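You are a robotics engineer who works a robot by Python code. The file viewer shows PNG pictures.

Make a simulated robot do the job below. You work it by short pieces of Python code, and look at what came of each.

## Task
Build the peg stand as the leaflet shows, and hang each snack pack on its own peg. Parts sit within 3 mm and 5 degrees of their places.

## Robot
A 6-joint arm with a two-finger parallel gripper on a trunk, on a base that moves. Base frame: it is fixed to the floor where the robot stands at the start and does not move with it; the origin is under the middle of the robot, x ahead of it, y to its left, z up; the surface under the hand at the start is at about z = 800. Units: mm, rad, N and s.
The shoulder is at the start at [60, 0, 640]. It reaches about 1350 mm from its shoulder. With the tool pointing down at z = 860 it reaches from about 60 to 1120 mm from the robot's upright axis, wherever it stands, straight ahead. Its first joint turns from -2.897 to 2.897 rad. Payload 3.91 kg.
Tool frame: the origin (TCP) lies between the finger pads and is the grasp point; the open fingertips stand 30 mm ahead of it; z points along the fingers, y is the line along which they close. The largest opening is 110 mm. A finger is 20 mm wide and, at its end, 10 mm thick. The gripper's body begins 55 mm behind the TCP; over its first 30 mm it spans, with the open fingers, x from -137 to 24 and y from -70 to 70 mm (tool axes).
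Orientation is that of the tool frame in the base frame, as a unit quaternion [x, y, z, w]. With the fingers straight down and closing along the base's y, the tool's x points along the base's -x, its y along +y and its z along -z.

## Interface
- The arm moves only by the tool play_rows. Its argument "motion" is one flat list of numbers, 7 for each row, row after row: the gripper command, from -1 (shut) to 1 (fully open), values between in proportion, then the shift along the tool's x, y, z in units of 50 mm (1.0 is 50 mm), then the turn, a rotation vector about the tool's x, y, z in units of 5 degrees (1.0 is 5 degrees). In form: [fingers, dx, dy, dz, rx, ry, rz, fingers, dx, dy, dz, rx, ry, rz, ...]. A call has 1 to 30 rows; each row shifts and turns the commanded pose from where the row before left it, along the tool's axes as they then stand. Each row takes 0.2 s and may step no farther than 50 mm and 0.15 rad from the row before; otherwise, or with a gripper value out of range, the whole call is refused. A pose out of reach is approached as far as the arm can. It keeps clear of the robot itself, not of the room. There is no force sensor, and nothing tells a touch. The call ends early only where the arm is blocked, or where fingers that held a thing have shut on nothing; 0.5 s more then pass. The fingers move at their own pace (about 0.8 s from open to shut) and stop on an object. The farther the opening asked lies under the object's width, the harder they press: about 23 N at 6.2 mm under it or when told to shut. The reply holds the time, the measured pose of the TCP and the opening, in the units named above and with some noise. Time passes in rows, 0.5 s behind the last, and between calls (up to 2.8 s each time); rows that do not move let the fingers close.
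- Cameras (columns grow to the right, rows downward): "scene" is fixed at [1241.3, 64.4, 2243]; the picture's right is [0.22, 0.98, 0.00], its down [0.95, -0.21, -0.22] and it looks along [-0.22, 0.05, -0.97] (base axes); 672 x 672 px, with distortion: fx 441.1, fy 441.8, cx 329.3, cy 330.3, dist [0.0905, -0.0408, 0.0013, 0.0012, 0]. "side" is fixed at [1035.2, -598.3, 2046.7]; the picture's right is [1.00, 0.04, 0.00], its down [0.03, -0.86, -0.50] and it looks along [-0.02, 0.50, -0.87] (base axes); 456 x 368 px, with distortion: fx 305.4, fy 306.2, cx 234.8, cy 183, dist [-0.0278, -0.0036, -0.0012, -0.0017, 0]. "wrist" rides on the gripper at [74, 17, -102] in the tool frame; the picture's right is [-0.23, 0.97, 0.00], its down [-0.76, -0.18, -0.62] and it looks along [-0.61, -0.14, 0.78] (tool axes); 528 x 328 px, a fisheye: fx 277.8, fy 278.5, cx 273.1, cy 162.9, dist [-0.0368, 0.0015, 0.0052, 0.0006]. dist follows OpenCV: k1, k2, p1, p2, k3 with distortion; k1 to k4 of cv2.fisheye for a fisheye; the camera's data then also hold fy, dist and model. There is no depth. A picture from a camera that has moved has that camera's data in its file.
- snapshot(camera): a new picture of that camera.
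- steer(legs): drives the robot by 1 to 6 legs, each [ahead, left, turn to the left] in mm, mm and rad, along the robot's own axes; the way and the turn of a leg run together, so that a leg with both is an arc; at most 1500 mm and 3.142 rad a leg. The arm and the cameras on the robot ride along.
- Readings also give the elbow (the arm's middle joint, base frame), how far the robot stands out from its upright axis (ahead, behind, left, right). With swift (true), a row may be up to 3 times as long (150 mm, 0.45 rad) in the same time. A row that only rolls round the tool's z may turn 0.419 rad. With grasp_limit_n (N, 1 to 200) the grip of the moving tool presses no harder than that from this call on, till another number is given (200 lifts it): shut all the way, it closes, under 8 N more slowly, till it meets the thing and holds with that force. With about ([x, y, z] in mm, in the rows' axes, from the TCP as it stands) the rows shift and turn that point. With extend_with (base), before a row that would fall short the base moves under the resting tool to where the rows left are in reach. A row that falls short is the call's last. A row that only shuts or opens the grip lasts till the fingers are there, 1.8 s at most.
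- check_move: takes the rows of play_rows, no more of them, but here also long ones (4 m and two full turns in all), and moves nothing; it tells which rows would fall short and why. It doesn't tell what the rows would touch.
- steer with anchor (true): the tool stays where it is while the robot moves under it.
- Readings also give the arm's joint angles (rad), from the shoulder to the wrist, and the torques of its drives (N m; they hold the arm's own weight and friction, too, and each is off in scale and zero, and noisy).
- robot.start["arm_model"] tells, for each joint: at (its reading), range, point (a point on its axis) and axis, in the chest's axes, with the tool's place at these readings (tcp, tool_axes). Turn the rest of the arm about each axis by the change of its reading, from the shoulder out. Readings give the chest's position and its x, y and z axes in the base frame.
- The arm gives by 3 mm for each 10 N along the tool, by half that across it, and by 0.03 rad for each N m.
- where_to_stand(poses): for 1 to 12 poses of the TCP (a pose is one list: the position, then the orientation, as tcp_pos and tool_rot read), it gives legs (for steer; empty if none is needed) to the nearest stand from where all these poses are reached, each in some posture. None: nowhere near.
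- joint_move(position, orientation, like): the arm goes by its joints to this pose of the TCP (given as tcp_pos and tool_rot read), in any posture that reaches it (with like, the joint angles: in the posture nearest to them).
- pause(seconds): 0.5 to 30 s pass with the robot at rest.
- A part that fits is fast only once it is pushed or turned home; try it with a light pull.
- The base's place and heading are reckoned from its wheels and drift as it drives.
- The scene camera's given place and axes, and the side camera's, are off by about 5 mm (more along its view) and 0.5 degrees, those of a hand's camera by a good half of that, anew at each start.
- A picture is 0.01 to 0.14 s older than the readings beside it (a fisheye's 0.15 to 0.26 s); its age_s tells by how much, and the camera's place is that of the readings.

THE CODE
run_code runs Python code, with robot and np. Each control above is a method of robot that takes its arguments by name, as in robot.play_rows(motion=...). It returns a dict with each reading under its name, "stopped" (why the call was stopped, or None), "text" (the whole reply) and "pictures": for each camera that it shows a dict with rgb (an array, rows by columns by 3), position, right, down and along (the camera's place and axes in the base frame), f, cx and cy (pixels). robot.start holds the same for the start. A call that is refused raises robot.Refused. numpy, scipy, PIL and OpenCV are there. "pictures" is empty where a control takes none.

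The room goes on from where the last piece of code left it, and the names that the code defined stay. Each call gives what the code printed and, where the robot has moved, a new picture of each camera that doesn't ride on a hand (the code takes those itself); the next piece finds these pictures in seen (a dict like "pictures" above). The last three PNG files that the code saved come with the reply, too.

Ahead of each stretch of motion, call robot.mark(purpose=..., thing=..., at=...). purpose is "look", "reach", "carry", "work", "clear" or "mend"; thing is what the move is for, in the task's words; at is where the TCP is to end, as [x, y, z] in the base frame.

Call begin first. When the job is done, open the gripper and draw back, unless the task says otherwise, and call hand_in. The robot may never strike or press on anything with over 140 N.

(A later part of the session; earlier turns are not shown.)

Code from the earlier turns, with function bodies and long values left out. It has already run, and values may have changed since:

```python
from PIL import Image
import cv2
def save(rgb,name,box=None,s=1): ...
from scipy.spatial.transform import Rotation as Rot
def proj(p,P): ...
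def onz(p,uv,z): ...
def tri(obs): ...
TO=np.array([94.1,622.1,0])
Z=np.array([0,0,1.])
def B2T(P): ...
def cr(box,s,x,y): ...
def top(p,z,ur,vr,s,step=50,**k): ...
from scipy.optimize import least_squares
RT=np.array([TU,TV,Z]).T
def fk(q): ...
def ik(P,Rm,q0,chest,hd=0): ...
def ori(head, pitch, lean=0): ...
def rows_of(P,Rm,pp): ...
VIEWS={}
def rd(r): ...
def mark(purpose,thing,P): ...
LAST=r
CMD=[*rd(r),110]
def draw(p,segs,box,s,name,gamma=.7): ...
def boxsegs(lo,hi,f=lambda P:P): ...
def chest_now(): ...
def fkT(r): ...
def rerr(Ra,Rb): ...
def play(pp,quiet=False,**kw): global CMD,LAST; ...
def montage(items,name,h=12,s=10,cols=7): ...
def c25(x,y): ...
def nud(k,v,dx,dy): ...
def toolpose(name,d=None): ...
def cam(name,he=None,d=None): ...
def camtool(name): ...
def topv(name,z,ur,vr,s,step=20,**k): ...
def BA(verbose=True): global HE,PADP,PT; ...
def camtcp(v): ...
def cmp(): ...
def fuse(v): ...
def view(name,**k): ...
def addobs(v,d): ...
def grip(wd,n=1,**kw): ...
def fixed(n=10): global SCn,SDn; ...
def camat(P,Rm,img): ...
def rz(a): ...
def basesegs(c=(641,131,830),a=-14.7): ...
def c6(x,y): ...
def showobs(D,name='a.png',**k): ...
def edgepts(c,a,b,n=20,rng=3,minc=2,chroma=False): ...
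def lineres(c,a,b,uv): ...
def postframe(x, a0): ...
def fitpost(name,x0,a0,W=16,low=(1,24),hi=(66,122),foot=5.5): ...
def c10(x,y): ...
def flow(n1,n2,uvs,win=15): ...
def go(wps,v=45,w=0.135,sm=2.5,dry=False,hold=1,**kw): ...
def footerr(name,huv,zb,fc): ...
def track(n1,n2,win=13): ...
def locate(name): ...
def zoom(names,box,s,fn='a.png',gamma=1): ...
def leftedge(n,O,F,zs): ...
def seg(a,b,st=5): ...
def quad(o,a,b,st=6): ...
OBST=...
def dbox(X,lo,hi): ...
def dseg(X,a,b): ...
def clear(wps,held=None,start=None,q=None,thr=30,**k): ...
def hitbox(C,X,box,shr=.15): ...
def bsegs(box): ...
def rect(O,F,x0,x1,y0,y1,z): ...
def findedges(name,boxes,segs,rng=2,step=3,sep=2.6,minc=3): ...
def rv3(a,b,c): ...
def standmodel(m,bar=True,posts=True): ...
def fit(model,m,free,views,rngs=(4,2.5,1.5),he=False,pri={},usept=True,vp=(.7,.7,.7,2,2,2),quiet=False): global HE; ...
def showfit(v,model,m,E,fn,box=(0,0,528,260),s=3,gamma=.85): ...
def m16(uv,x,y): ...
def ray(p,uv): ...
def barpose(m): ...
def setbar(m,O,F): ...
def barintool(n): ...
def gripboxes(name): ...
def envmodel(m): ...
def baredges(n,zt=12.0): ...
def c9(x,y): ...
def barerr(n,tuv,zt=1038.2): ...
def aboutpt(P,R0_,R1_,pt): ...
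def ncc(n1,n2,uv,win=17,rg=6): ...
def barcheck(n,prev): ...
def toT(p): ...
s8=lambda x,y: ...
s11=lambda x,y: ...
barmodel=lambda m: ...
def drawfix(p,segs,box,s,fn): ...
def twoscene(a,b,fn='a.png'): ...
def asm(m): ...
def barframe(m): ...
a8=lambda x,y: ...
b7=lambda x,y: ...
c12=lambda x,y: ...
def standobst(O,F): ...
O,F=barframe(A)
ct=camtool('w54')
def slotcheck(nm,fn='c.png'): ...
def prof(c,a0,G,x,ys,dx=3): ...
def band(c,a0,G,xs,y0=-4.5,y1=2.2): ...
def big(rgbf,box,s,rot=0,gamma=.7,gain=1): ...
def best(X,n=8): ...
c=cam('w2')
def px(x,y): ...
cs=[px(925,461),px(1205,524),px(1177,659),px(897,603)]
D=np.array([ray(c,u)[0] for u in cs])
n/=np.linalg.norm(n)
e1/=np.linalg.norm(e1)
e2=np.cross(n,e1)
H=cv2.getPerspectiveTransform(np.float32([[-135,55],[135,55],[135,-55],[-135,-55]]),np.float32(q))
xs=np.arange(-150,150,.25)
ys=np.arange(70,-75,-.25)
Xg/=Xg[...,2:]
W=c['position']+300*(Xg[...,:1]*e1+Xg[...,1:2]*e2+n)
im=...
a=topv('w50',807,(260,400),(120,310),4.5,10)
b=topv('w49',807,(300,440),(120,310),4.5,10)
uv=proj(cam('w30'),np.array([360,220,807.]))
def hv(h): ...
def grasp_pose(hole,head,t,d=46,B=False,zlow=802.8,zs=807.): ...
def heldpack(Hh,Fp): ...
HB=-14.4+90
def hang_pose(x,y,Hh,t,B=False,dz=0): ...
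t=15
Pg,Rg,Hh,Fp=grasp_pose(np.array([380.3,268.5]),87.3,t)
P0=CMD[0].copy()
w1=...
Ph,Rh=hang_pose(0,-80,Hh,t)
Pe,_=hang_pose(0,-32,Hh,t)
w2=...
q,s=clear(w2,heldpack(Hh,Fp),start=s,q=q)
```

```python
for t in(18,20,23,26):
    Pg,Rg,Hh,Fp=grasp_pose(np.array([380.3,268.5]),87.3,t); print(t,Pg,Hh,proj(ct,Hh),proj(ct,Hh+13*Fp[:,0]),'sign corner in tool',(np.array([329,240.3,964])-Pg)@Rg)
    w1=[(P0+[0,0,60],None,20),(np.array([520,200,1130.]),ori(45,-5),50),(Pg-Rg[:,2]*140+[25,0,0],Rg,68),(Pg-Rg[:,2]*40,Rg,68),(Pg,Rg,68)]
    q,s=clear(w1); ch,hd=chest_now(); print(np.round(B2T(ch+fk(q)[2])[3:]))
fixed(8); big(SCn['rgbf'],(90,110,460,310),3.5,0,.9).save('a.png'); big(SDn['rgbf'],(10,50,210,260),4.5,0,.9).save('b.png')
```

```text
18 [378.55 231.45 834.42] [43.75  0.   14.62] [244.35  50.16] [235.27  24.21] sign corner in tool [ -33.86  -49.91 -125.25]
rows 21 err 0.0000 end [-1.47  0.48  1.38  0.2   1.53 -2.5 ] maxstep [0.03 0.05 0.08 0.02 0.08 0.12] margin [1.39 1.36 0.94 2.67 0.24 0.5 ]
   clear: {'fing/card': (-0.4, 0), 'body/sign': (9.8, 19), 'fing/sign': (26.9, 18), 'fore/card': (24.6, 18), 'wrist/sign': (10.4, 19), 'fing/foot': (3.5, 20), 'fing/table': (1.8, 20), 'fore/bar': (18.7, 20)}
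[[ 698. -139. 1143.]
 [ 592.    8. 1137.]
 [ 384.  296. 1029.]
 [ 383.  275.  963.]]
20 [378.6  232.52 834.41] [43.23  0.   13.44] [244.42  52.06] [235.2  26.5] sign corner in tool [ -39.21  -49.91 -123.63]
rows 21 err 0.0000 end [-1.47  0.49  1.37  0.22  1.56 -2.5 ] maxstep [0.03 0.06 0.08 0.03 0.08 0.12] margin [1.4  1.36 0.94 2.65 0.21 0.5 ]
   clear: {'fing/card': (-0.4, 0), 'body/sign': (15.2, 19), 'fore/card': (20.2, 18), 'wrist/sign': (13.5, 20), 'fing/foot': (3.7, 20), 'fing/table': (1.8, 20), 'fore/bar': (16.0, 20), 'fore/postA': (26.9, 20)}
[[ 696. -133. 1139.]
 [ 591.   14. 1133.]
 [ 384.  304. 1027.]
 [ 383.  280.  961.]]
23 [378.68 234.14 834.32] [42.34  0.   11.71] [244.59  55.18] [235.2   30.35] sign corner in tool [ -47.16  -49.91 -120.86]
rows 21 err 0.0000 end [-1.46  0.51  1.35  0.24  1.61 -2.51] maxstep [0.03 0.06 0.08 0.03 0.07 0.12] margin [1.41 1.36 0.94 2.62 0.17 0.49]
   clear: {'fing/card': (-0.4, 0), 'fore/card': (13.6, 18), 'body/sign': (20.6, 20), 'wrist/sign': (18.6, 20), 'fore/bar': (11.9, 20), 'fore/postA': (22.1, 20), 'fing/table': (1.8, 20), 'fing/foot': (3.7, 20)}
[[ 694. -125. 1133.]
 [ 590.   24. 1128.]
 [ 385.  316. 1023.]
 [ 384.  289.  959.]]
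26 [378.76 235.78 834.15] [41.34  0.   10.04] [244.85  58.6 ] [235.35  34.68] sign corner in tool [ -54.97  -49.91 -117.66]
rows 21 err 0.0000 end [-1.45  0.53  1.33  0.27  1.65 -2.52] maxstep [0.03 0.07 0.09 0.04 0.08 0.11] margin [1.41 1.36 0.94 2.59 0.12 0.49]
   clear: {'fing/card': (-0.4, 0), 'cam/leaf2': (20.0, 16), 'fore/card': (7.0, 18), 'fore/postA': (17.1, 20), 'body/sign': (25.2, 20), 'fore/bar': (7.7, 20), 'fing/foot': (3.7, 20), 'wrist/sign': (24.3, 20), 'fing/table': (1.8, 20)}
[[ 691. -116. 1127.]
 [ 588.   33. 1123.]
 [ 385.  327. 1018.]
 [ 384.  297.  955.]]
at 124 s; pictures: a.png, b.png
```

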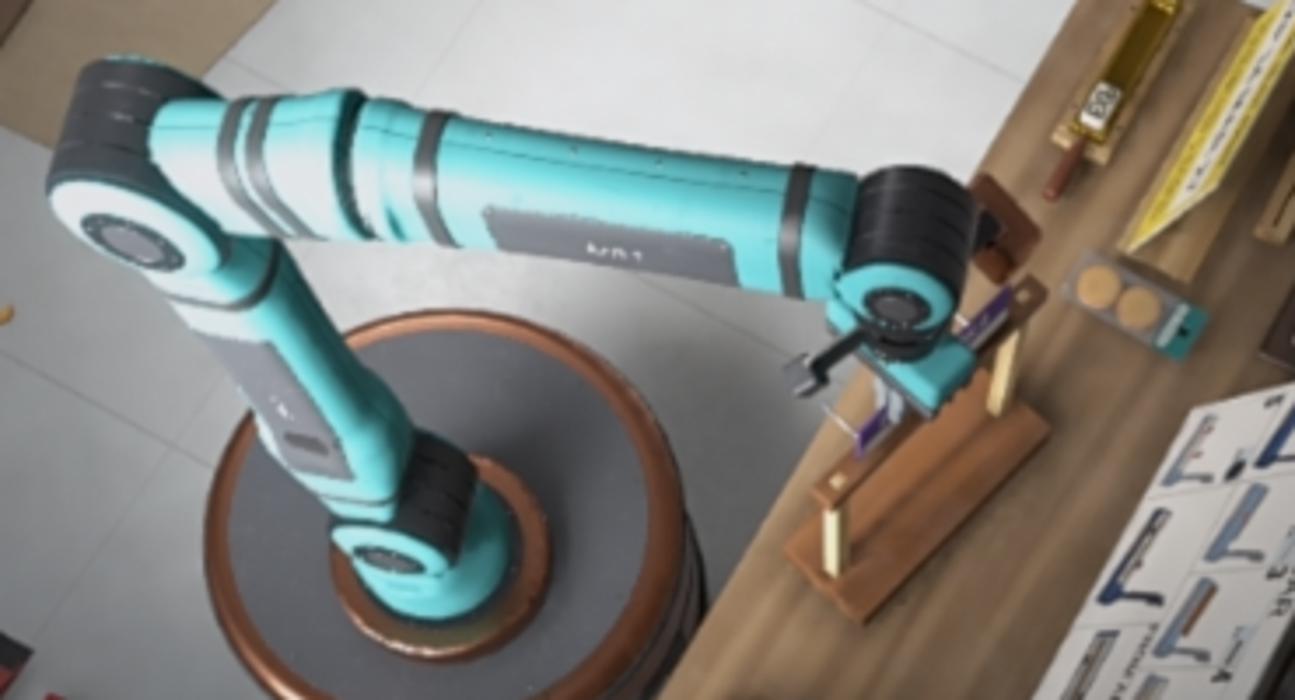

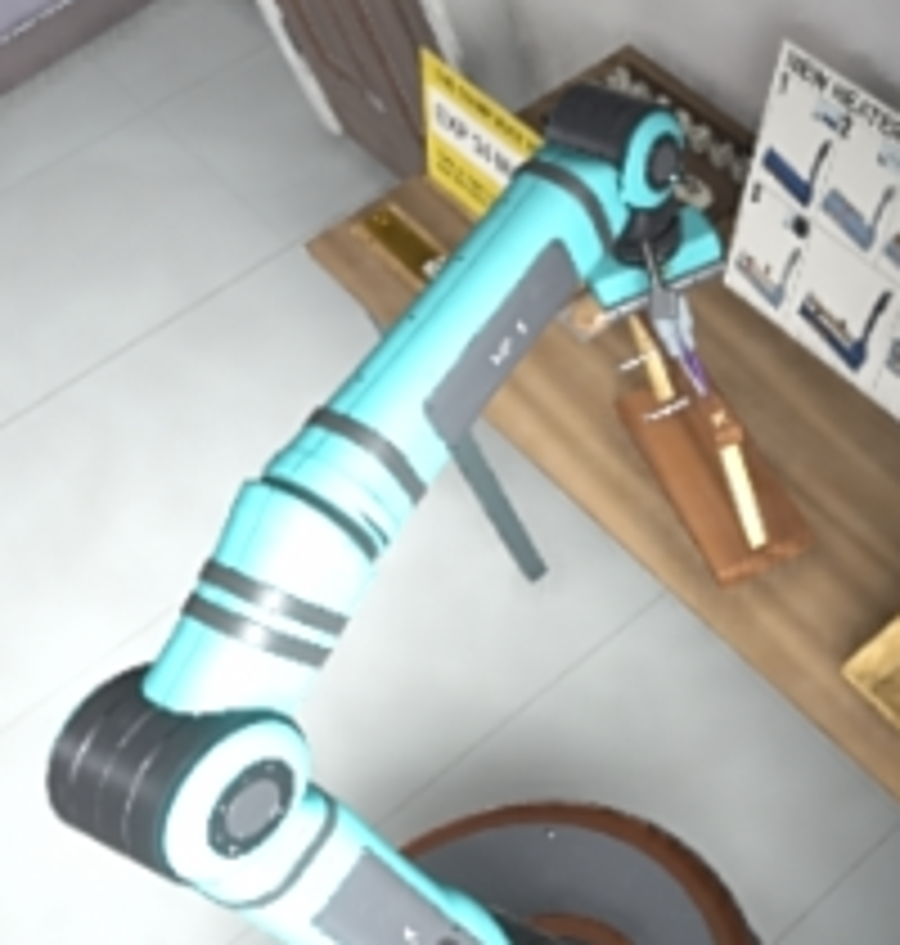

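```python
q=np.array(LAST['joint angles']); ch,hd=chest_now(); J=B2T(ch+fk(q)[2])
for p,box,s,fn in[(toT(SCn),(90,110,460,310),3.5,'a.png'),(toT(SDn),(10,50,210,260),4.5,'b.png')]:
    segs=[]
    for a,b,r_ in[(J[4],J[5],42),(J[3],J[4],55)]:
        n=np.cross(b-a,a-p['position']); n/=np.linalg.norm(n); segs+=[(a+n*r_,b+n*r_,(255,0,0)),(a-n*r_,b-n*r_,(255,0,0))]
    draw(p,segs,box,s,fn,.9)
```

```text
at 124 s; pictures: a.png, b.png
```

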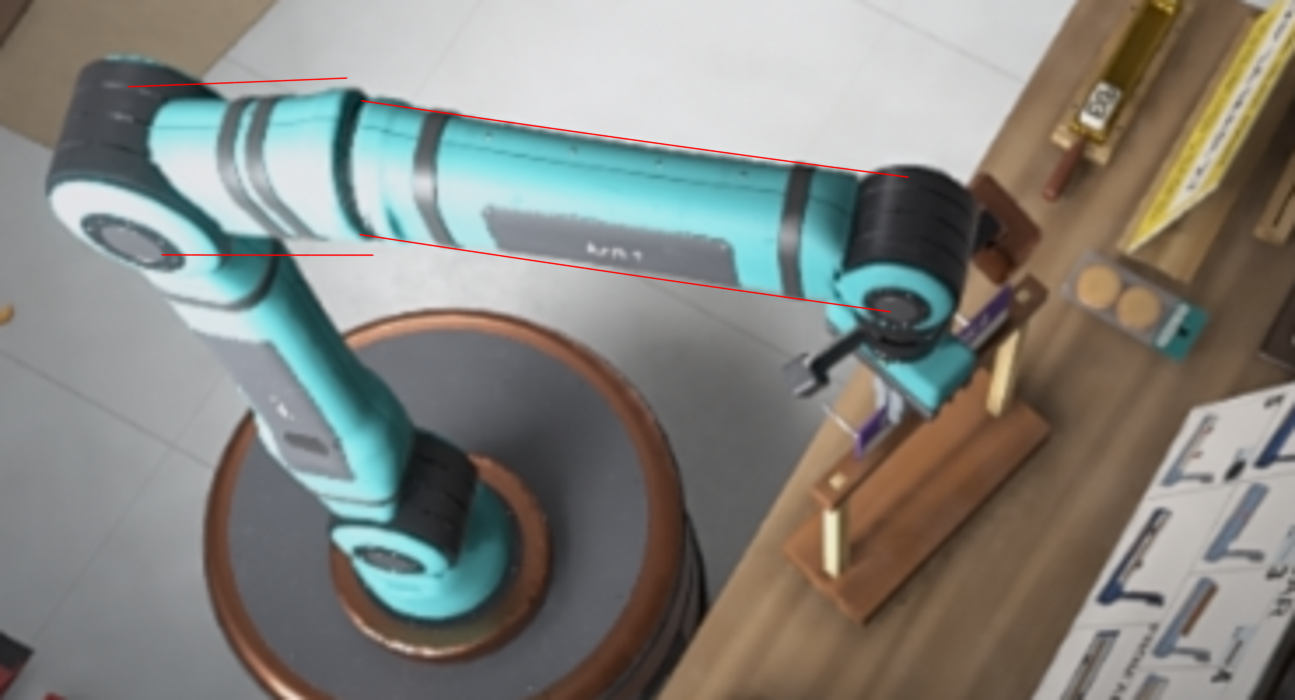

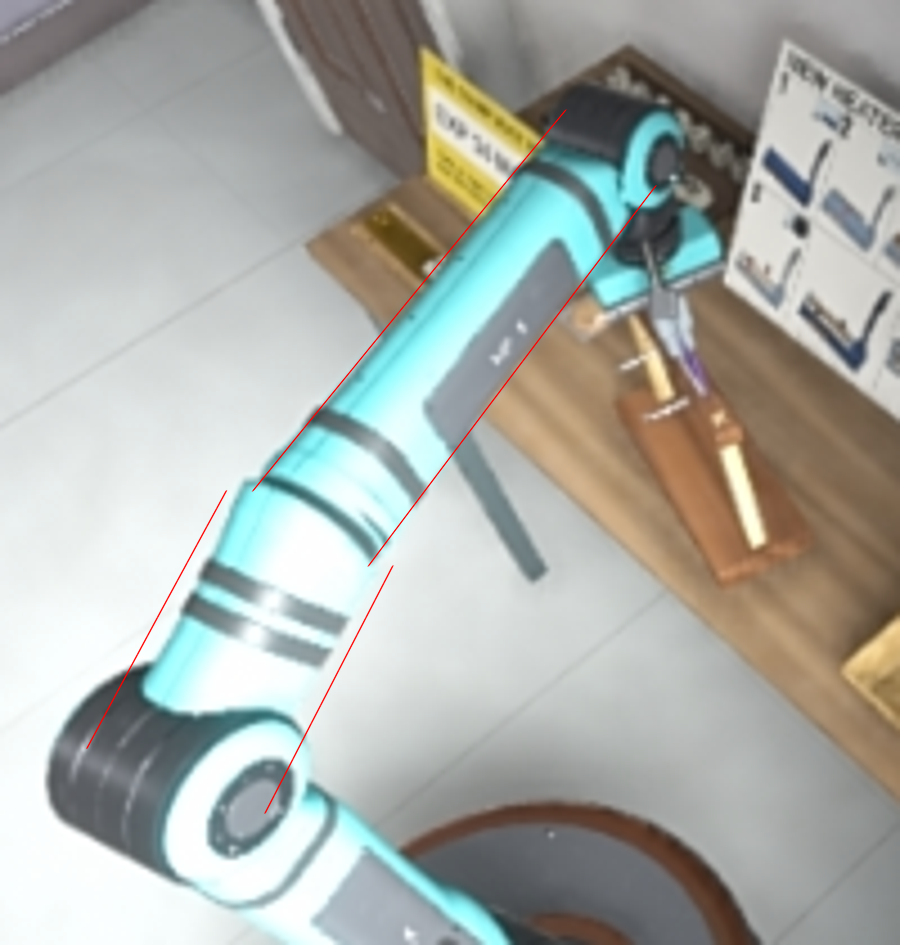

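```python
P0=CMD[0].copy(); mark('clear','header card',P0+[0,0,55])
r=go([(P0+[0,0,2],None,22)],sm=1,hold=1)
r=go([(P0+[0,0,55],None,22)],v=30,hold=2)
view('w61')
```

```text
t 125.6 cmd [ 713.72  108.22 1098.15] dP [ 0.   -0.09 -0.25] dR [ 1.76 -4.01  0.77] | fk [-2.48 -3.1   0.73] [ 2.43 -4.87  2.2 ] w 22.0 stop None
   q [-1.175, -0.106, 0.0, 1.632, -0.002, 1.613, -0.988] tau [0.43, -20.64, -1.57, -21.89, 0.35, 0.26, 0.35] chest [495.8, -259.2, 638.4]
t 127.1 cmd [ 713.72  108.22 1151.15] dP [-0.4  -0.84  0.25] dR [ 1.76 -4.01  0.77] | fk [-2.8  -3.56  0.27] [ 2.67 -5.86  0.87] w 22.0 stop None
   q [-1.176, -0.091, 0.0, 1.52, -0.003, 1.71, -0.986] tau [0.29, -20.08, -1.98, -22.19, 0.27, 0.27, 0.27] chest [495.8, -259.1, 638.4]
w61 cam-cmd [-1.63 -0.53 -0.14] [ 0.01 -5.66  1.52]
at 127 s; pictures: scene, side, w61.png
```

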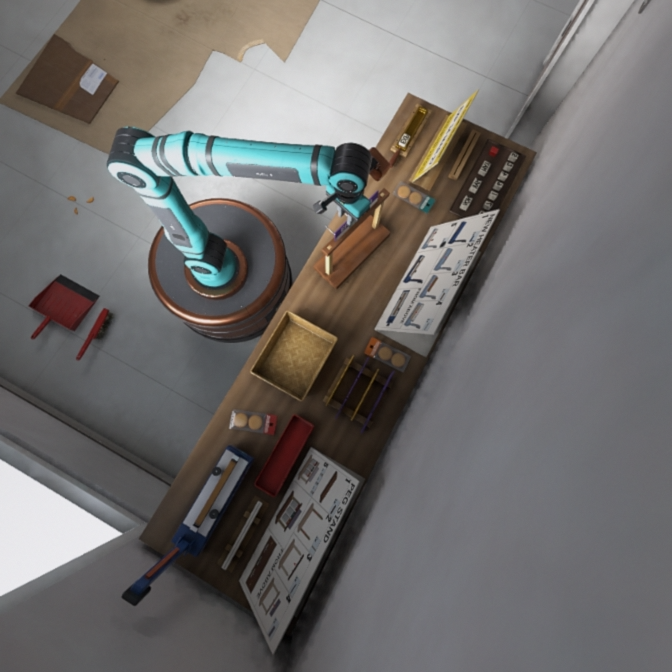

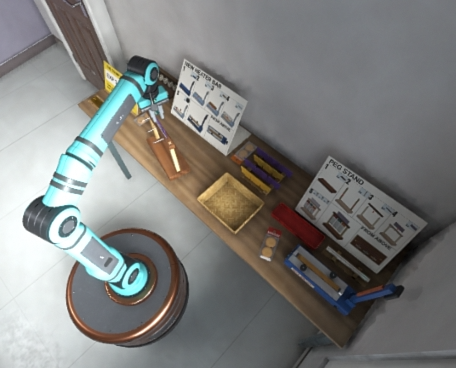

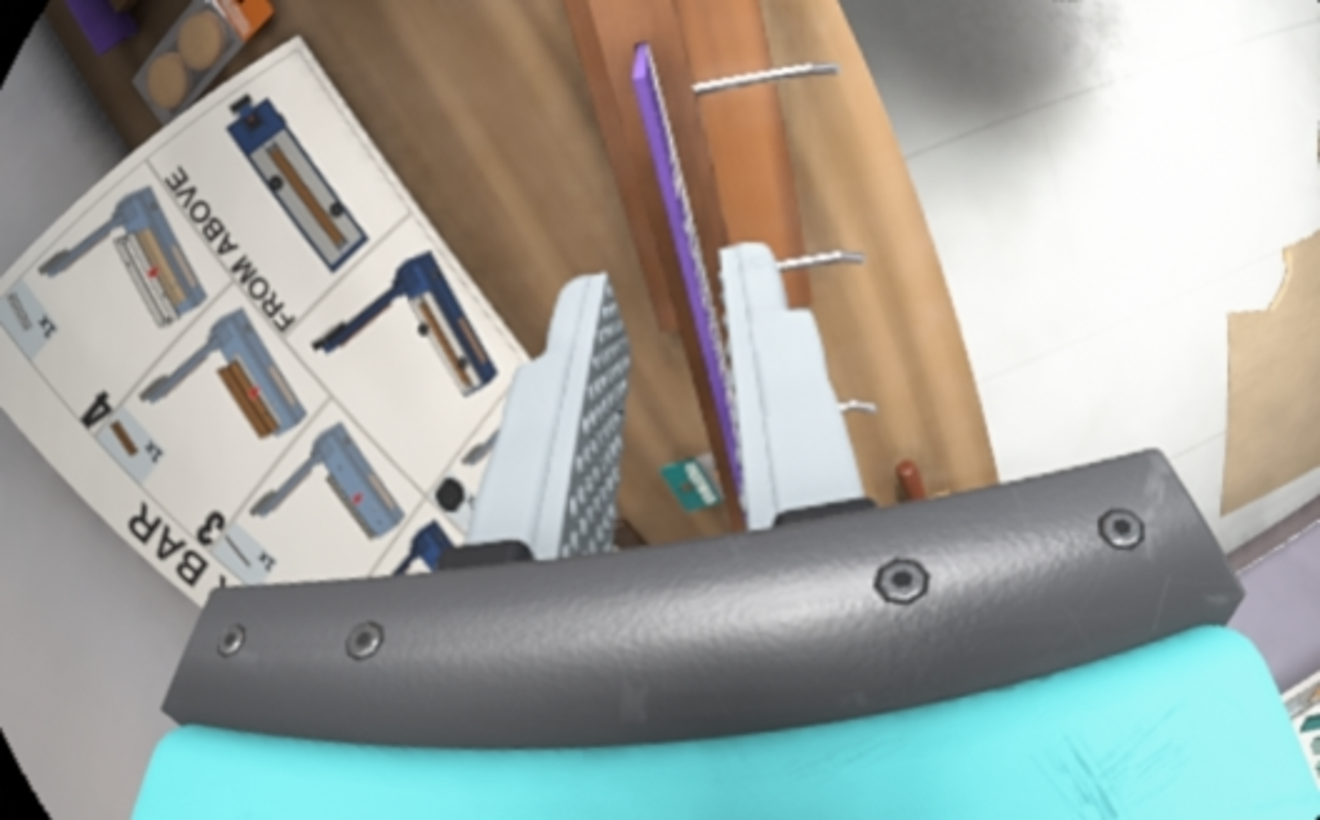

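```python
c=cam('w61'); bb=(240,8,270,38); save(c['rgb'],'a.png',bb,30)
print((onz(c,c25(641,78),O[2]+52)-O)@F,(onz(c,c25(643,44),O[2])-O)@F)
t=17
Pg,Rg,Hh,Fp=grasp_pose(np.array([380.3,268.5]),87.3,t)
w1=[(np.array([620,165,1165.]),ori(10,-2),35),(np.array([470,235,1110.]),ori(55,-8),55),(Pg-Rg[:,2]*170+[18,0,0],Rg,68),(Pg-Rg[:,2]*75+[6,0,0],Rg,68,30)]
q,s=clear(w1,thr=45)
```

```text
[89.82 -2.56 51.99] [90.89 -0.29 -0.  ]
rows 20 err 0.0000 end [-1.45  0.48  1.25  0.18  1.65 -2.49] maxstep [0.03 0.05 0.06 0.02 0.05 0.11] margin [1.41 1.38 1.02 2.68 0.19 0.51]
   clear: {'fing/card': (29.5, 6), 'fing/sign': (24.5, 19), 'fore/card': (32.2, 19), 'body/sign': (7.6, 19), 'brk/sign': (41.0, 19), 'wrist/sign': (42.7, 19)}
at 127 s; pictures: a.png
```

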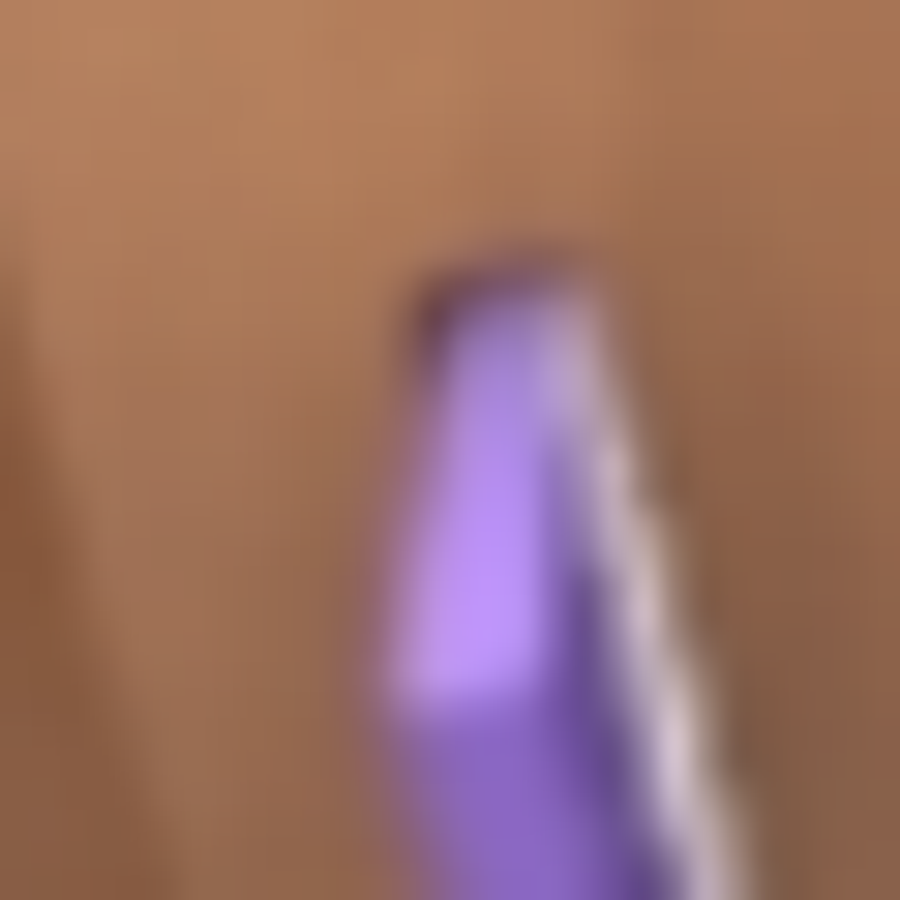

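```python
w1=[(np.array([620,165,1165.]),ori(10,-2),35),(np.array([470,235,1110.]),ori(55,-8),55),(Pg-Rg[:,2]*170+[14,8,0],Rg,68),(Pg-Rg[:,2]*70+[4,6,0],Rg,68,30)]
q,s=clear(w1,thr=45)
mark('reach','teal snack pack',Pg)
r=go(w1,hold=2); view('w62')
```

```text
rows 20 err 0.0000 end [-1.45  0.49  1.24  0.18  1.65 -2.49] maxstep [0.03 0.05 0.07 0.02 0.05 0.12] margin [1.41 1.38 0.99 2.68 0.18 0.51]
   clear: {'fing/card': (29.8, 6), 'fing/sign': (28.7, 19), 'fore/card': (29.6, 19), 'body/sign': (13.0, 19), 'brk/sign': (38.7, 19), 'wrist/sign': (41.1, 19)}
t 131.6 cmd [383.49 257.37 901.35] dP [-1.07 -0.01 -0.25] dR [ 3.45 -3.32 -2.94] | fk [-1.47 -2.21  0.15] [ 5.81 -4.32 -1.75] w 67.2 stop None
   q [-1.456, 0.482, 0.0, 1.25, 0.176, 1.639, -2.487] tau [-0.09, -57.79, -1.6, -21.84, 0.46, 0.96, 0.31] chest [496.0, -257.1, 638.7]
w62 cam-cmd [-0.75 -0.1  -0.67] [ 4.68 -2.18 -1.97]
at 132 s; pictures: scene, side, w62.png
```

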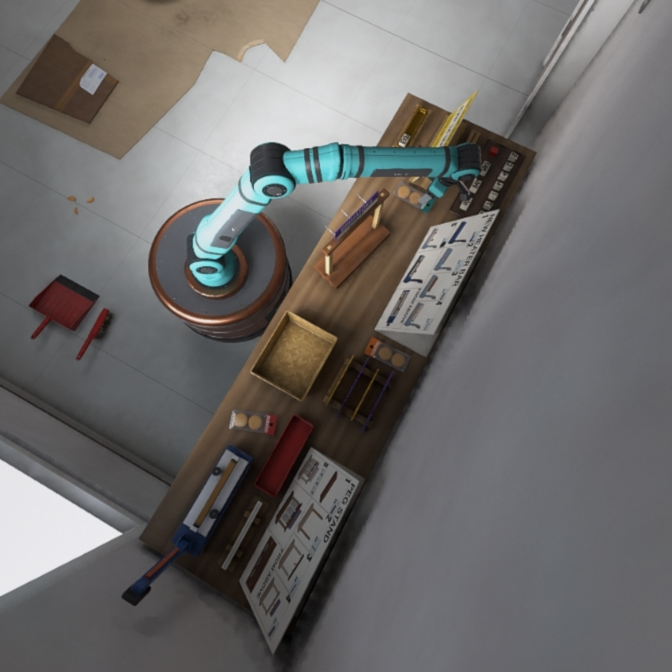

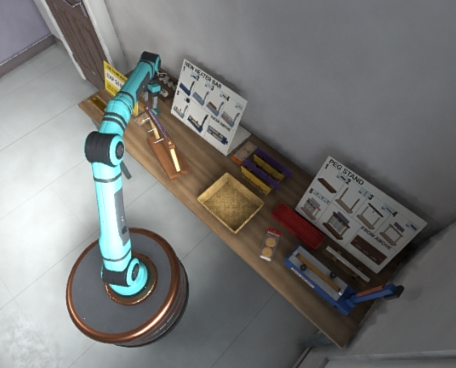

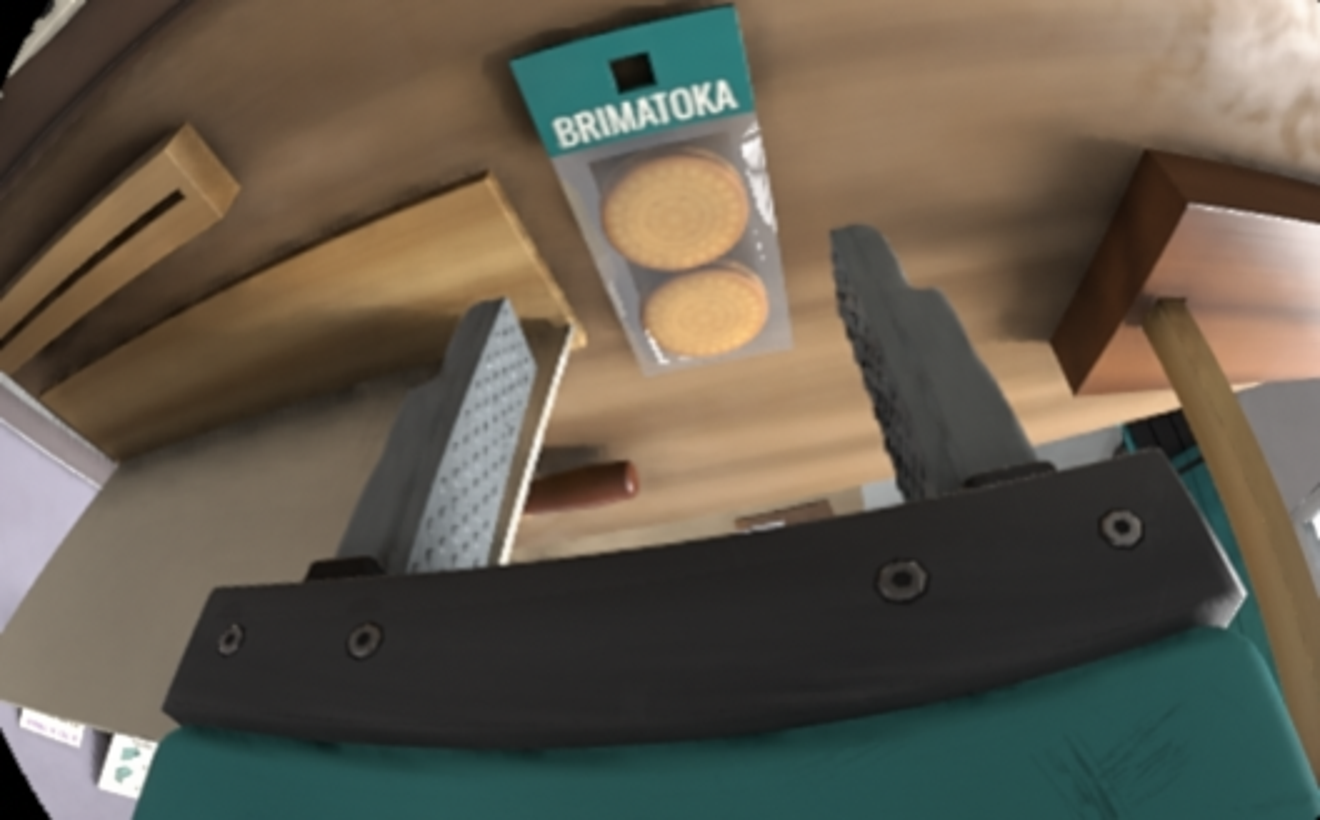

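```python
c=cam('w62'); print(toolpose('w62')[0])
a=topv('w62',807,(315,425),(125,295),5.5,10); b=topv('w30',807,(315,425),(125,295),5.5,10)
Image.fromarray(np.hstack([np.array(a),np.array(b)])).save('a.png')
c30=cam('w30'); uv=proj(c30,np.array([360,220,807.])); b30=(int(uv[0])-70,int(uv[1])-75,0,0)
for nm,p,p3 in[('hole',(633,72),(556,175)),('TL',(511,64),(419,196)),('TR',(733,5),(704,5)),('hBL',(551,157),(428,385)),('hBR',(756,111),(723,211)),('foot',(488,175),(350,452)),('footb',(581,345),(432,972)),('ck1',(675,213),(572,490)),('holder',(166,151),(62,140)),('holderb',(241,188),(112,505))]:
    print(nm,tri([(c,c25(*p)),(c30,cr(b30,7,*p3))]))
```

```text
[382.58 257.31 900.89]
hole (array([380.51, 269.76, 806.  ]), [array([-0.9,  0.9]), array([ 0.6, -0.5])])
TL (array([351.11, 283.5 , 806.64]), [array([-1.2,  1.4]), array([ 0.9, -0.7])])
TR (array([410.77, 281.91, 805.62]), [array([-0.4,  0.3]), array([ 0.2, -0.2])])
hBL (array([349.51, 250.5 , 805.65]), [array([-1. ,  1.2]), array([ 0.9, -0.6])])
hBR (array([409.34, 247.14, 804.58]), [array([-0.8,  0.7]), array([ 0.6, -0.6])])
foot (array([328.45, 250.25, 804.1 ]), [array([-1.3,  1.7]), array([ 1.2, -0.7])])
footb (array([327.9 , 168.01, 803.75]), [array([ 0.1, -0.1]), array([-0.1,  0.1])])
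ck1 (array([377.85, 219.16, 806.98]), [array([-0.9,  1. ]), array([ 0.9, -0.6])])
holder (array([280.17, 321.36, 842.5 ]), [array([ 4.1, -6.2]), array([-3.1,  1. ])])
holderb (array([246.06, 280.82, 799.17]), [array([-0.6,  1. ]), array([ 0.6, -0.3])])
at 132 s; pictures: a.png
```

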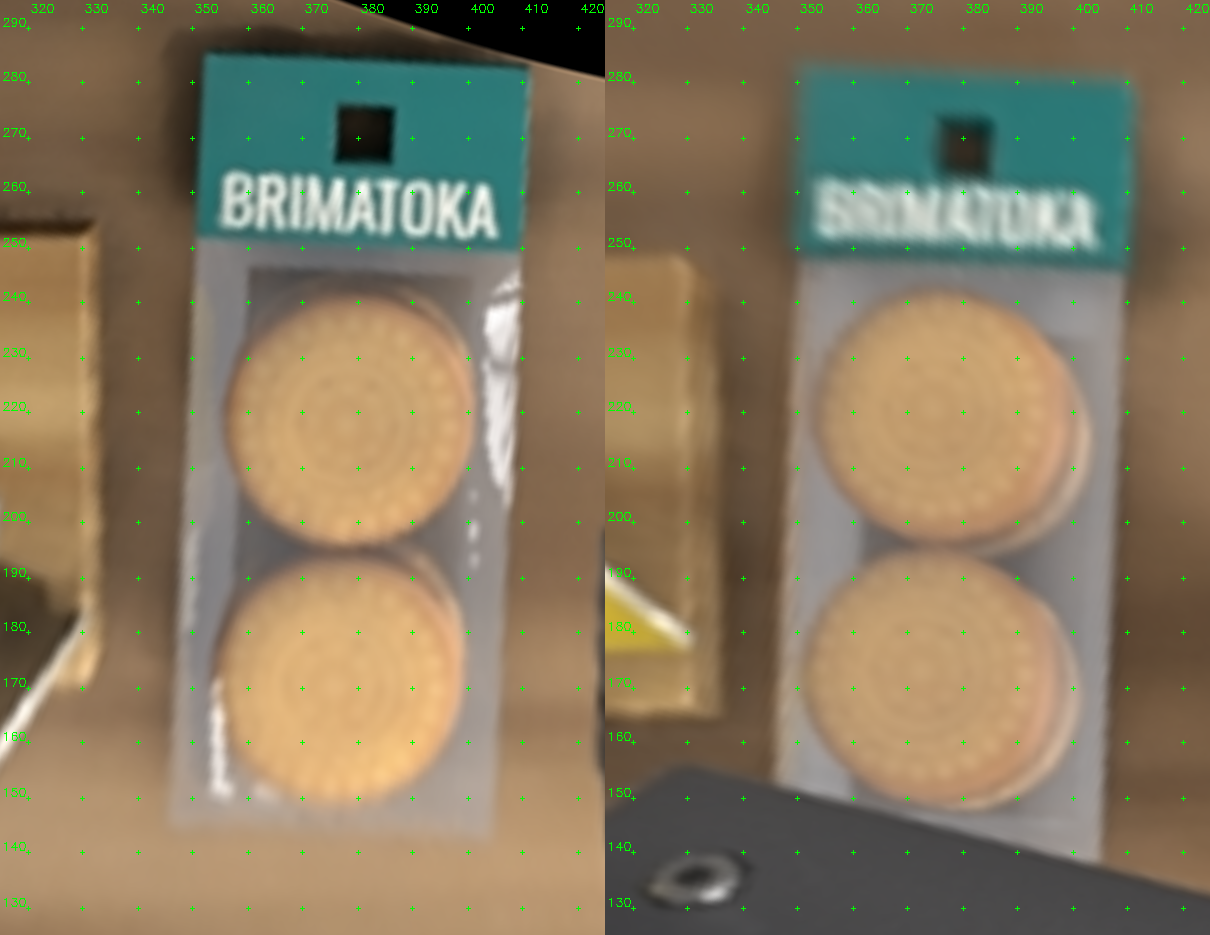

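```python
Pg,Rg,Hh,Fp=grasp_pose(np.array([380.8,270.]),87.3,17,d=47,zlow=801.6,zs=805.8); Pg=Pg+[1,.1,.4]; print(Pg,Hh)
w1=[(Pg-Rg[:,2]*25+[0,1,0],Rg,68,25),(Pg,Rg,68,12)]
q,s=clear(w1)
r=go(w1,hold=2); view('w63')
```

```text
[379.98 231.52 833.61] [44.95  0.   14.92]
rows 7 err 0.0000 end [-1.47  0.47  1.4   0.19  1.51 -2.5 ] maxstep [0.01 0.01 0.04 0.01 0.04 0.01] margin [1.39 1.57 1.17 2.68 0.37 0.5 ]
   clear: {'body/sign': (8.3, 4), 'fing/sign': (27.1, 3), 'fore/card': (25.8, 3), 'wrist/sign': (10.7, 6), 'fing/foot': (4.8, 6), 'fing/table': (1.2, 6), 'fore/bar': (19.5, 6)}
t 133.5 cmd [379.98 231.52 833.61] dP [0.77 0.57 0.19] dR [ 3.45 -3.32 -2.94] | fk [-1.55 -2.5   0.22] [ 4.77 -3.61 -1.68] w 67.2 stop None
   q [-1.477, 0.466, 0.0, 1.4, 0.182, 1.504, -2.491] tau [-0.08, -57.24, -1.3, -21.07, 0.48, 0.96, 0.29] chest [495.9, -257.2, 638.7]
w63 cam-cmd [-0.21 -0.   -0.41] [ 4.77 -0.48 -2.08]
at 134 s; pictures: scene, side, w63.png
```

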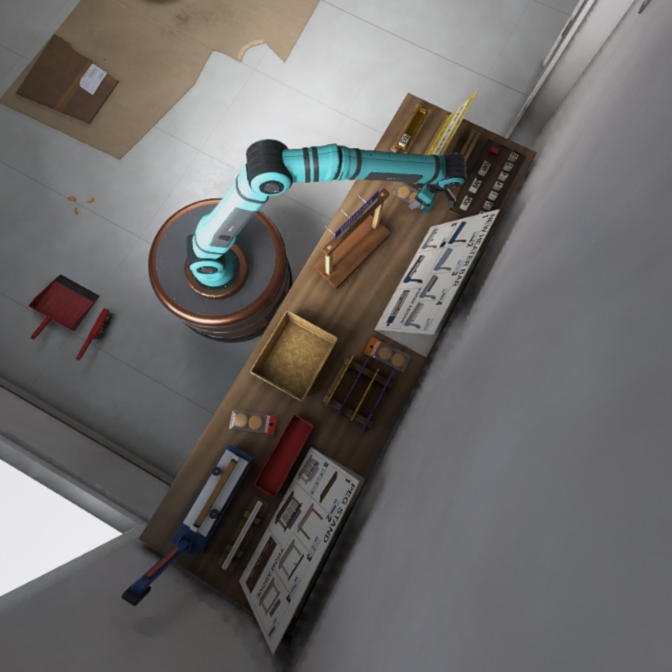

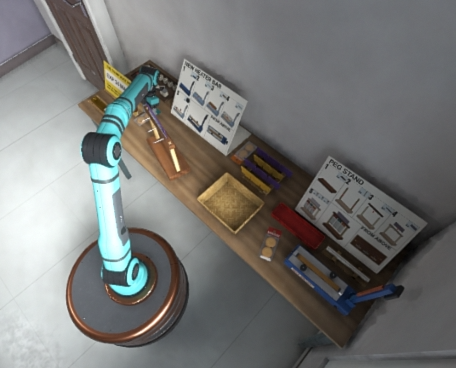

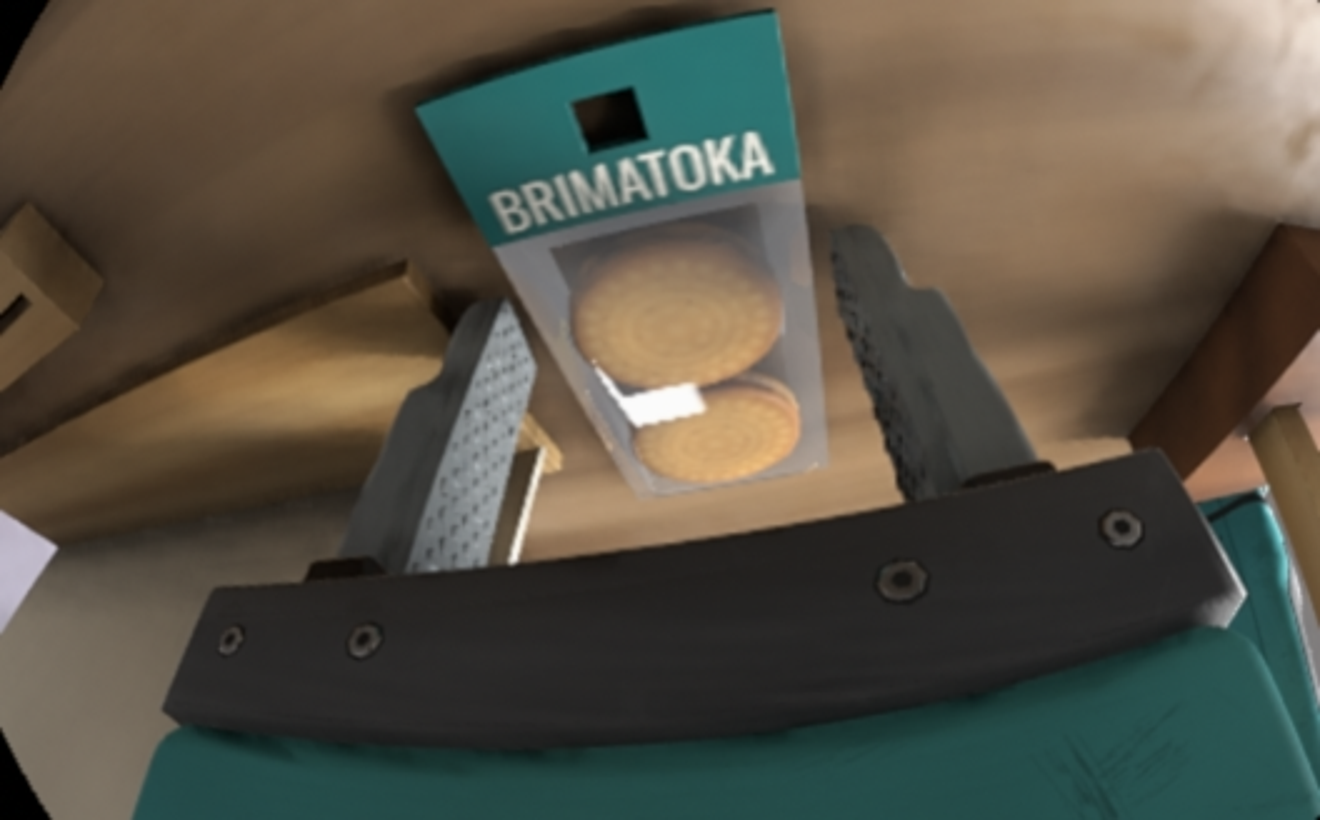

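```python
def packsegs(Op,Fq,m,body=True):
    S=rect(Op,Fq,-m['hb'],m['ht'],-m['hw'],m['hw'],0)+rect(Op,Fq,-m['hx'],m['hx'],-m['hy'],m['hy'],0)
    if body:
        p=lambda x,y:Op+Fq@[x,y,m['sz']]
        S+=[(p(-m['hb']-2,-m['bw']),p(-m['L'],-m['bw'])),(p(-m['hb']-2,m['bw']),p(-m['L'],m['bw'])),(p(-m['L'],-m['bw']),p(-m['L'],m['bw']))]
    return S
def packmodel(m): return [],packsegs(np.array([m['u'],m['v'],m['z']]),rz(m['a']),m)
PK=dict(u=380.8,v=270,z=806,a=87.2,hb=20,ht=13.5,hw=30,hx=5.2,hy=5.2,bw=30,L=127,sz=-.5)
E=fit(packmodel,PK,['u','v','z','a','hb','ht','hw','hx','hy','bw','L'],['w62','w63'],usept=False,vp=(.5,.5,.3,1.5,1.5,1.5))
showfit('w63',packmodel,PK,E,'a.png',(150,0,370,210),5)
P,Rm=toolpose('w63'); print([ (P+Rm@[x,y,30])[2] for x in(-10,10) for y in(-30,30)])
```

```text
u=381.57(0.68) v=270.29(0.61) z=806.34(0.95) a=87.24(0.07) hb=17.84(0.15) ht=13.51(0.12) hw=29.82(0.22) hx=5.30(0.07) hy=5.16(0.08) bw=29.76(0.22) L=123.85(1.03) | med res 0.10
   w62 173 [ 0.45  0.02 -0.01 -0.5  -0.57  0.05] tcp [383.03 257.34 900.88]
   w63 224 [-0.45 -0.02  0.01  0.97 -1.02  0.02] tcp [379.81 231.79 833.51]
[np.float64(807.5687194274933), np.float64(807.729115648486), np.float64(801.8213126146333), np.float64(801.981708835626)]
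at 134 s; pictures: a.png
```

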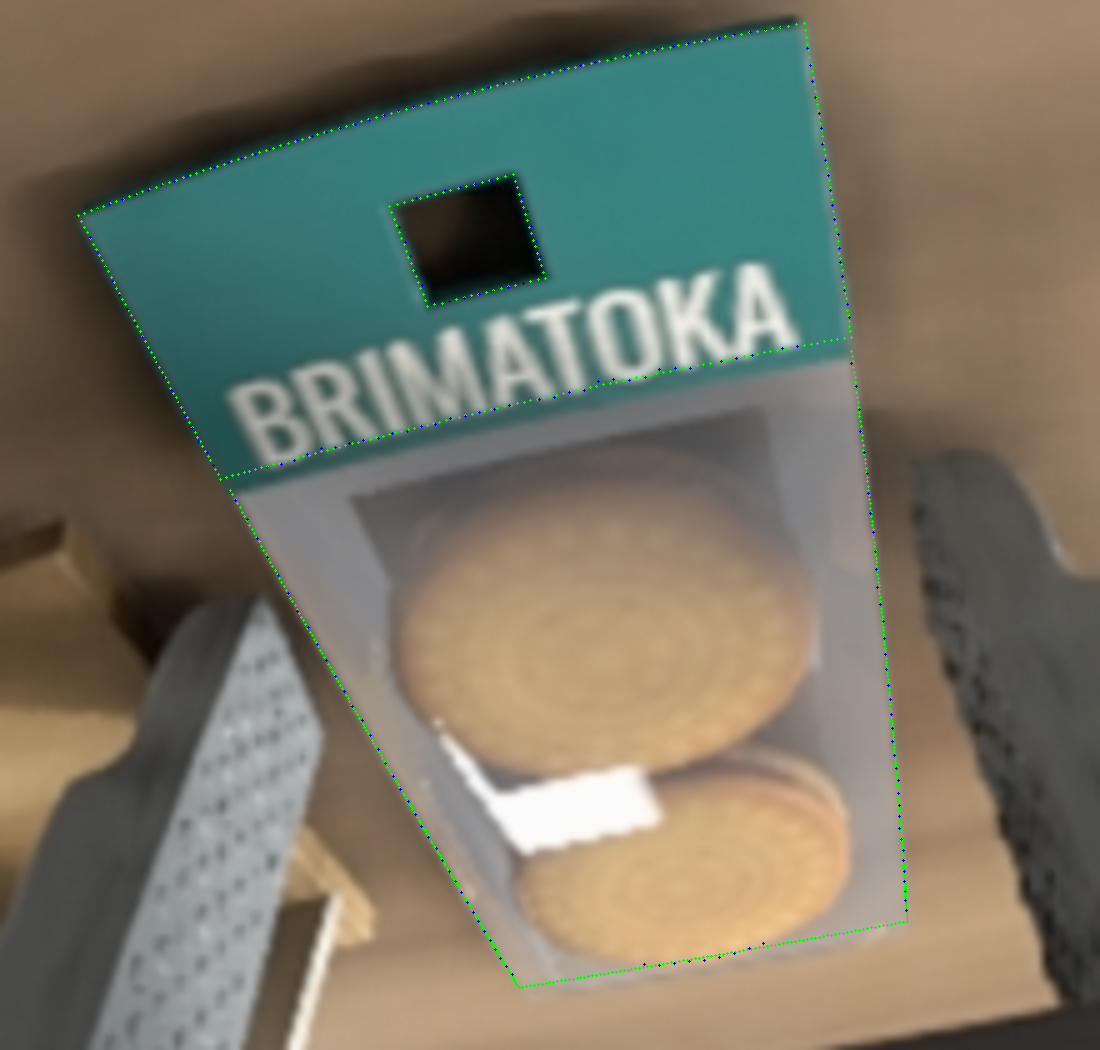

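```python
r=go([(CMD[0]+[-.4,0,-1.1],None,64)],sm=1,hold=1,grasp_limit_n=14)
r=grip(0,2,grasp_limit_n=14); view('w64')
```

```text
t 134.3 cmd [379.58 231.52 832.51] dP [ 0.58 -1.02  0.19] dR [ 1.67 -2.47 -3.06] | fk [-1.38 -2.18 -0.28] [ 3.16 -4.8  -1.67] w 64.2 stop None
   q [-1.477, 0.468, 0.0, 1.4, 0.182, 1.504, -2.491] tau [-0.57, -57.0, -2.06, -21.07, 0.35, 0.87, 0.39] chest [495.9, -257.2, 638.7]
t 135.3 cmd [379.58 231.52 832.51] dP [ 0.73 -0.89 -0.11] dR [ 1.67 -2.47 -3.06] | fk [-1.31 -1.98  0.87] [ 3.2  -4.63 -1.43] w 59.5 stop None
   q [-1.477, 0.468, 0.0, 1.398, 0.182, 1.506, -2.491] tau [-0.77, -55.94, -2.26, -20.47, 0.45, 0.78, 0.32] chest [496.0, -257.3, 638.7]
w64 cam-cmd [-0.77 -0.9   0.39] [ 2.4  -2.37 -2.03]
at 135 s; pictures: scene, side, w64.png
```

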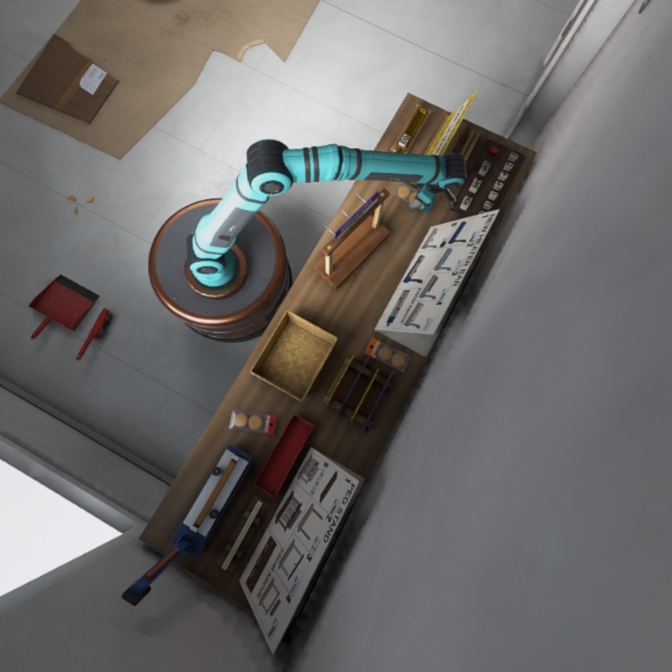

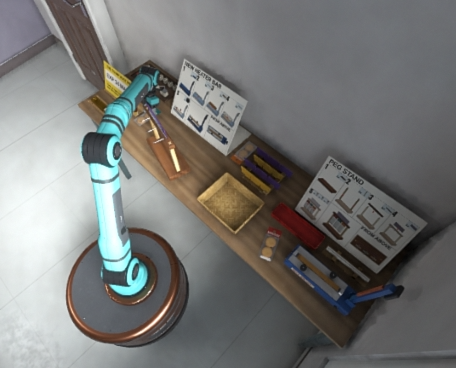

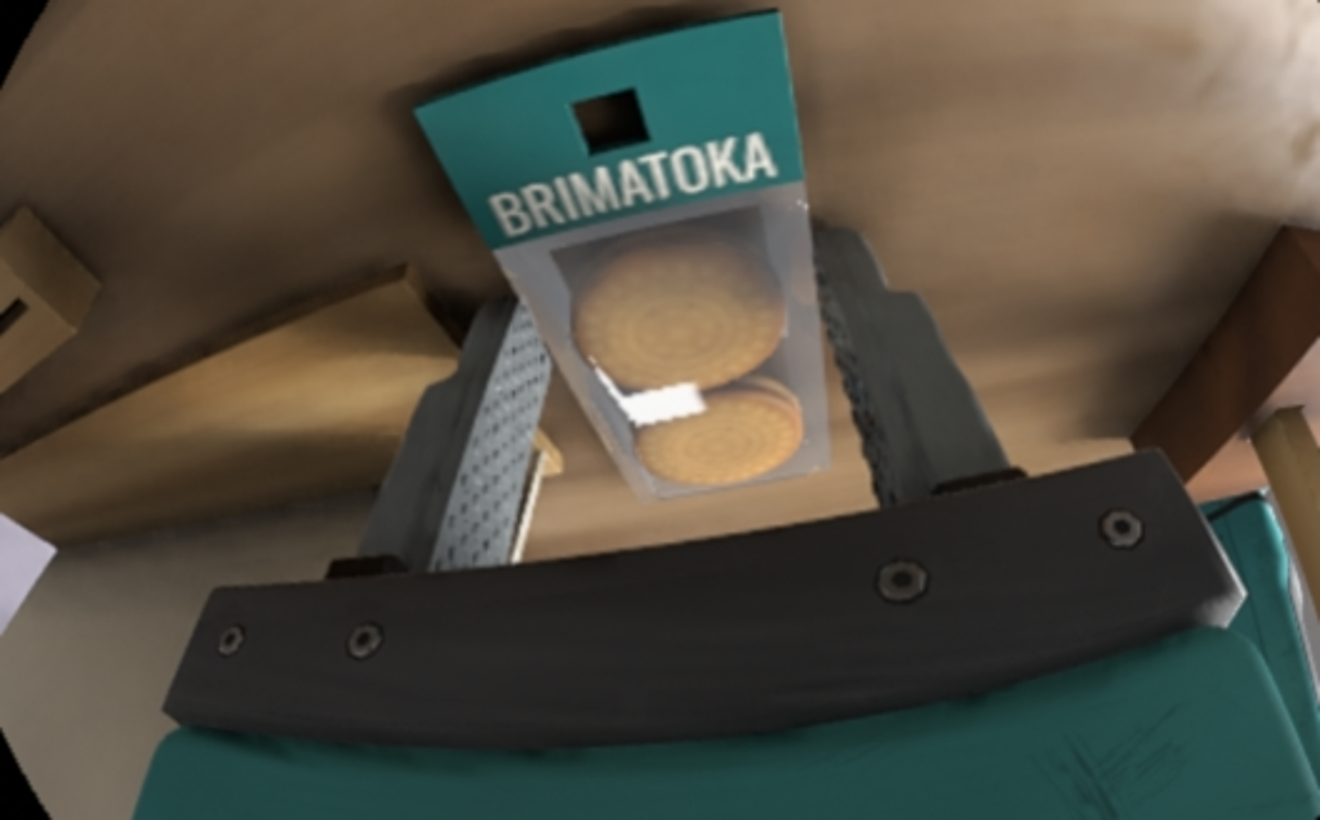

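```python
Pe,Rh=hang_pose(0,-32,Hh,17); mark('carry','teal snack pack',Pe)
r=go([(CMD[0]-Rg[:,2]*25+[3,1,0],None,None)],v=12,hold=2); view('w65')
PK.update(hb=20.2,ht=13.55,hw=30,hx=5.25,hy=5.2,bw=29.95,L=128)
def inhand(name,Hh,Fp,show=None):
    c=camtool(name); x=np.zeros(6); pose=lambda x:(Hh+x[:3],Rot.from_rotvec(x[3:]/100).as_matrix()@Fp)
    for rg in(5,2.5,1.5):
        S=packsegs(*pose(x),PK); mid=lambda s:((s[0]+s[1])/2-pose(x)[0])@pose(x)[1]
        idx=[i for i,s in enumerate(S) if not(abs(mid(s)[0]+PK['hb'])<.1 or abs(mid(s)[0]+PK['L'])<.1)]
        U=[edgepts(c,S[i][0]+.12*(S[i][1]-S[i][0]),S[i][1]-.12*(S[i][1]-S[i][0]),14,rg) for i in idx]
        def res(x):
            S=packsegs(*pose(x),PK); return np.concatenate([lineres(c,S[i][0],S[i][1],u)/.3 for i,u in zip(idx,U)]+[x/10])
        o=least_squares(res,x,loss='soft_l1'); x=o.x
    H2,F2=pose(x); print(name,'hole',H2,'tilt',np.degrees(np.arctan2(-F2[2,0],abs(F2[0,0]))),'yaw',np.degrees(F2[1,0]),'roll',np.degrees(F2[1,2]),'res',np.median(abs(o.fun))*.3)
    if show: draw(c,packsegs(H2,F2,PK),(130,0,390,230),4,show,.9)
    return H2,F2
inhand('w64',Hh,Fp); Ht,Ft=inhand('w65',Hh,Fp)
```

```text
t 136.8 cmd [382.93 239.83 856.42] dP [-0.3  -0.19 -1.02] dR [ 0.81 -4.25 -2.79] | fk [-1.55 -2.63 -0.33] [ 0.84 -3.41 -1.71] w 59.5 stop None
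   q [-1.468, 0.468, 0.0, 1.356, 0.182, 1.55, -2.492] tau [-0.06, -58.22, -1.38, -21.61, 0.48, 1.0, 0.36] chest [496.0, -257.2, 638.7]
w65 cam-cmd [-0.7  -0.9  -0.82] [ 0.56 -1.75 -2.25]
w64 hole [44.66  0.2  13.9 ] tilt 16.95025783825148 yaw -0.0962569808749339 roll 0.725339657014842 res 0.09788816501254086
w65 hole [44.57  0.2  14.22] tilt 16.681963377845594 yaw -0.11423686985769843 roll 1.1397158219406878 res 0.24828827240505333
at 137 s; pictures: scene, side, w65.png
```

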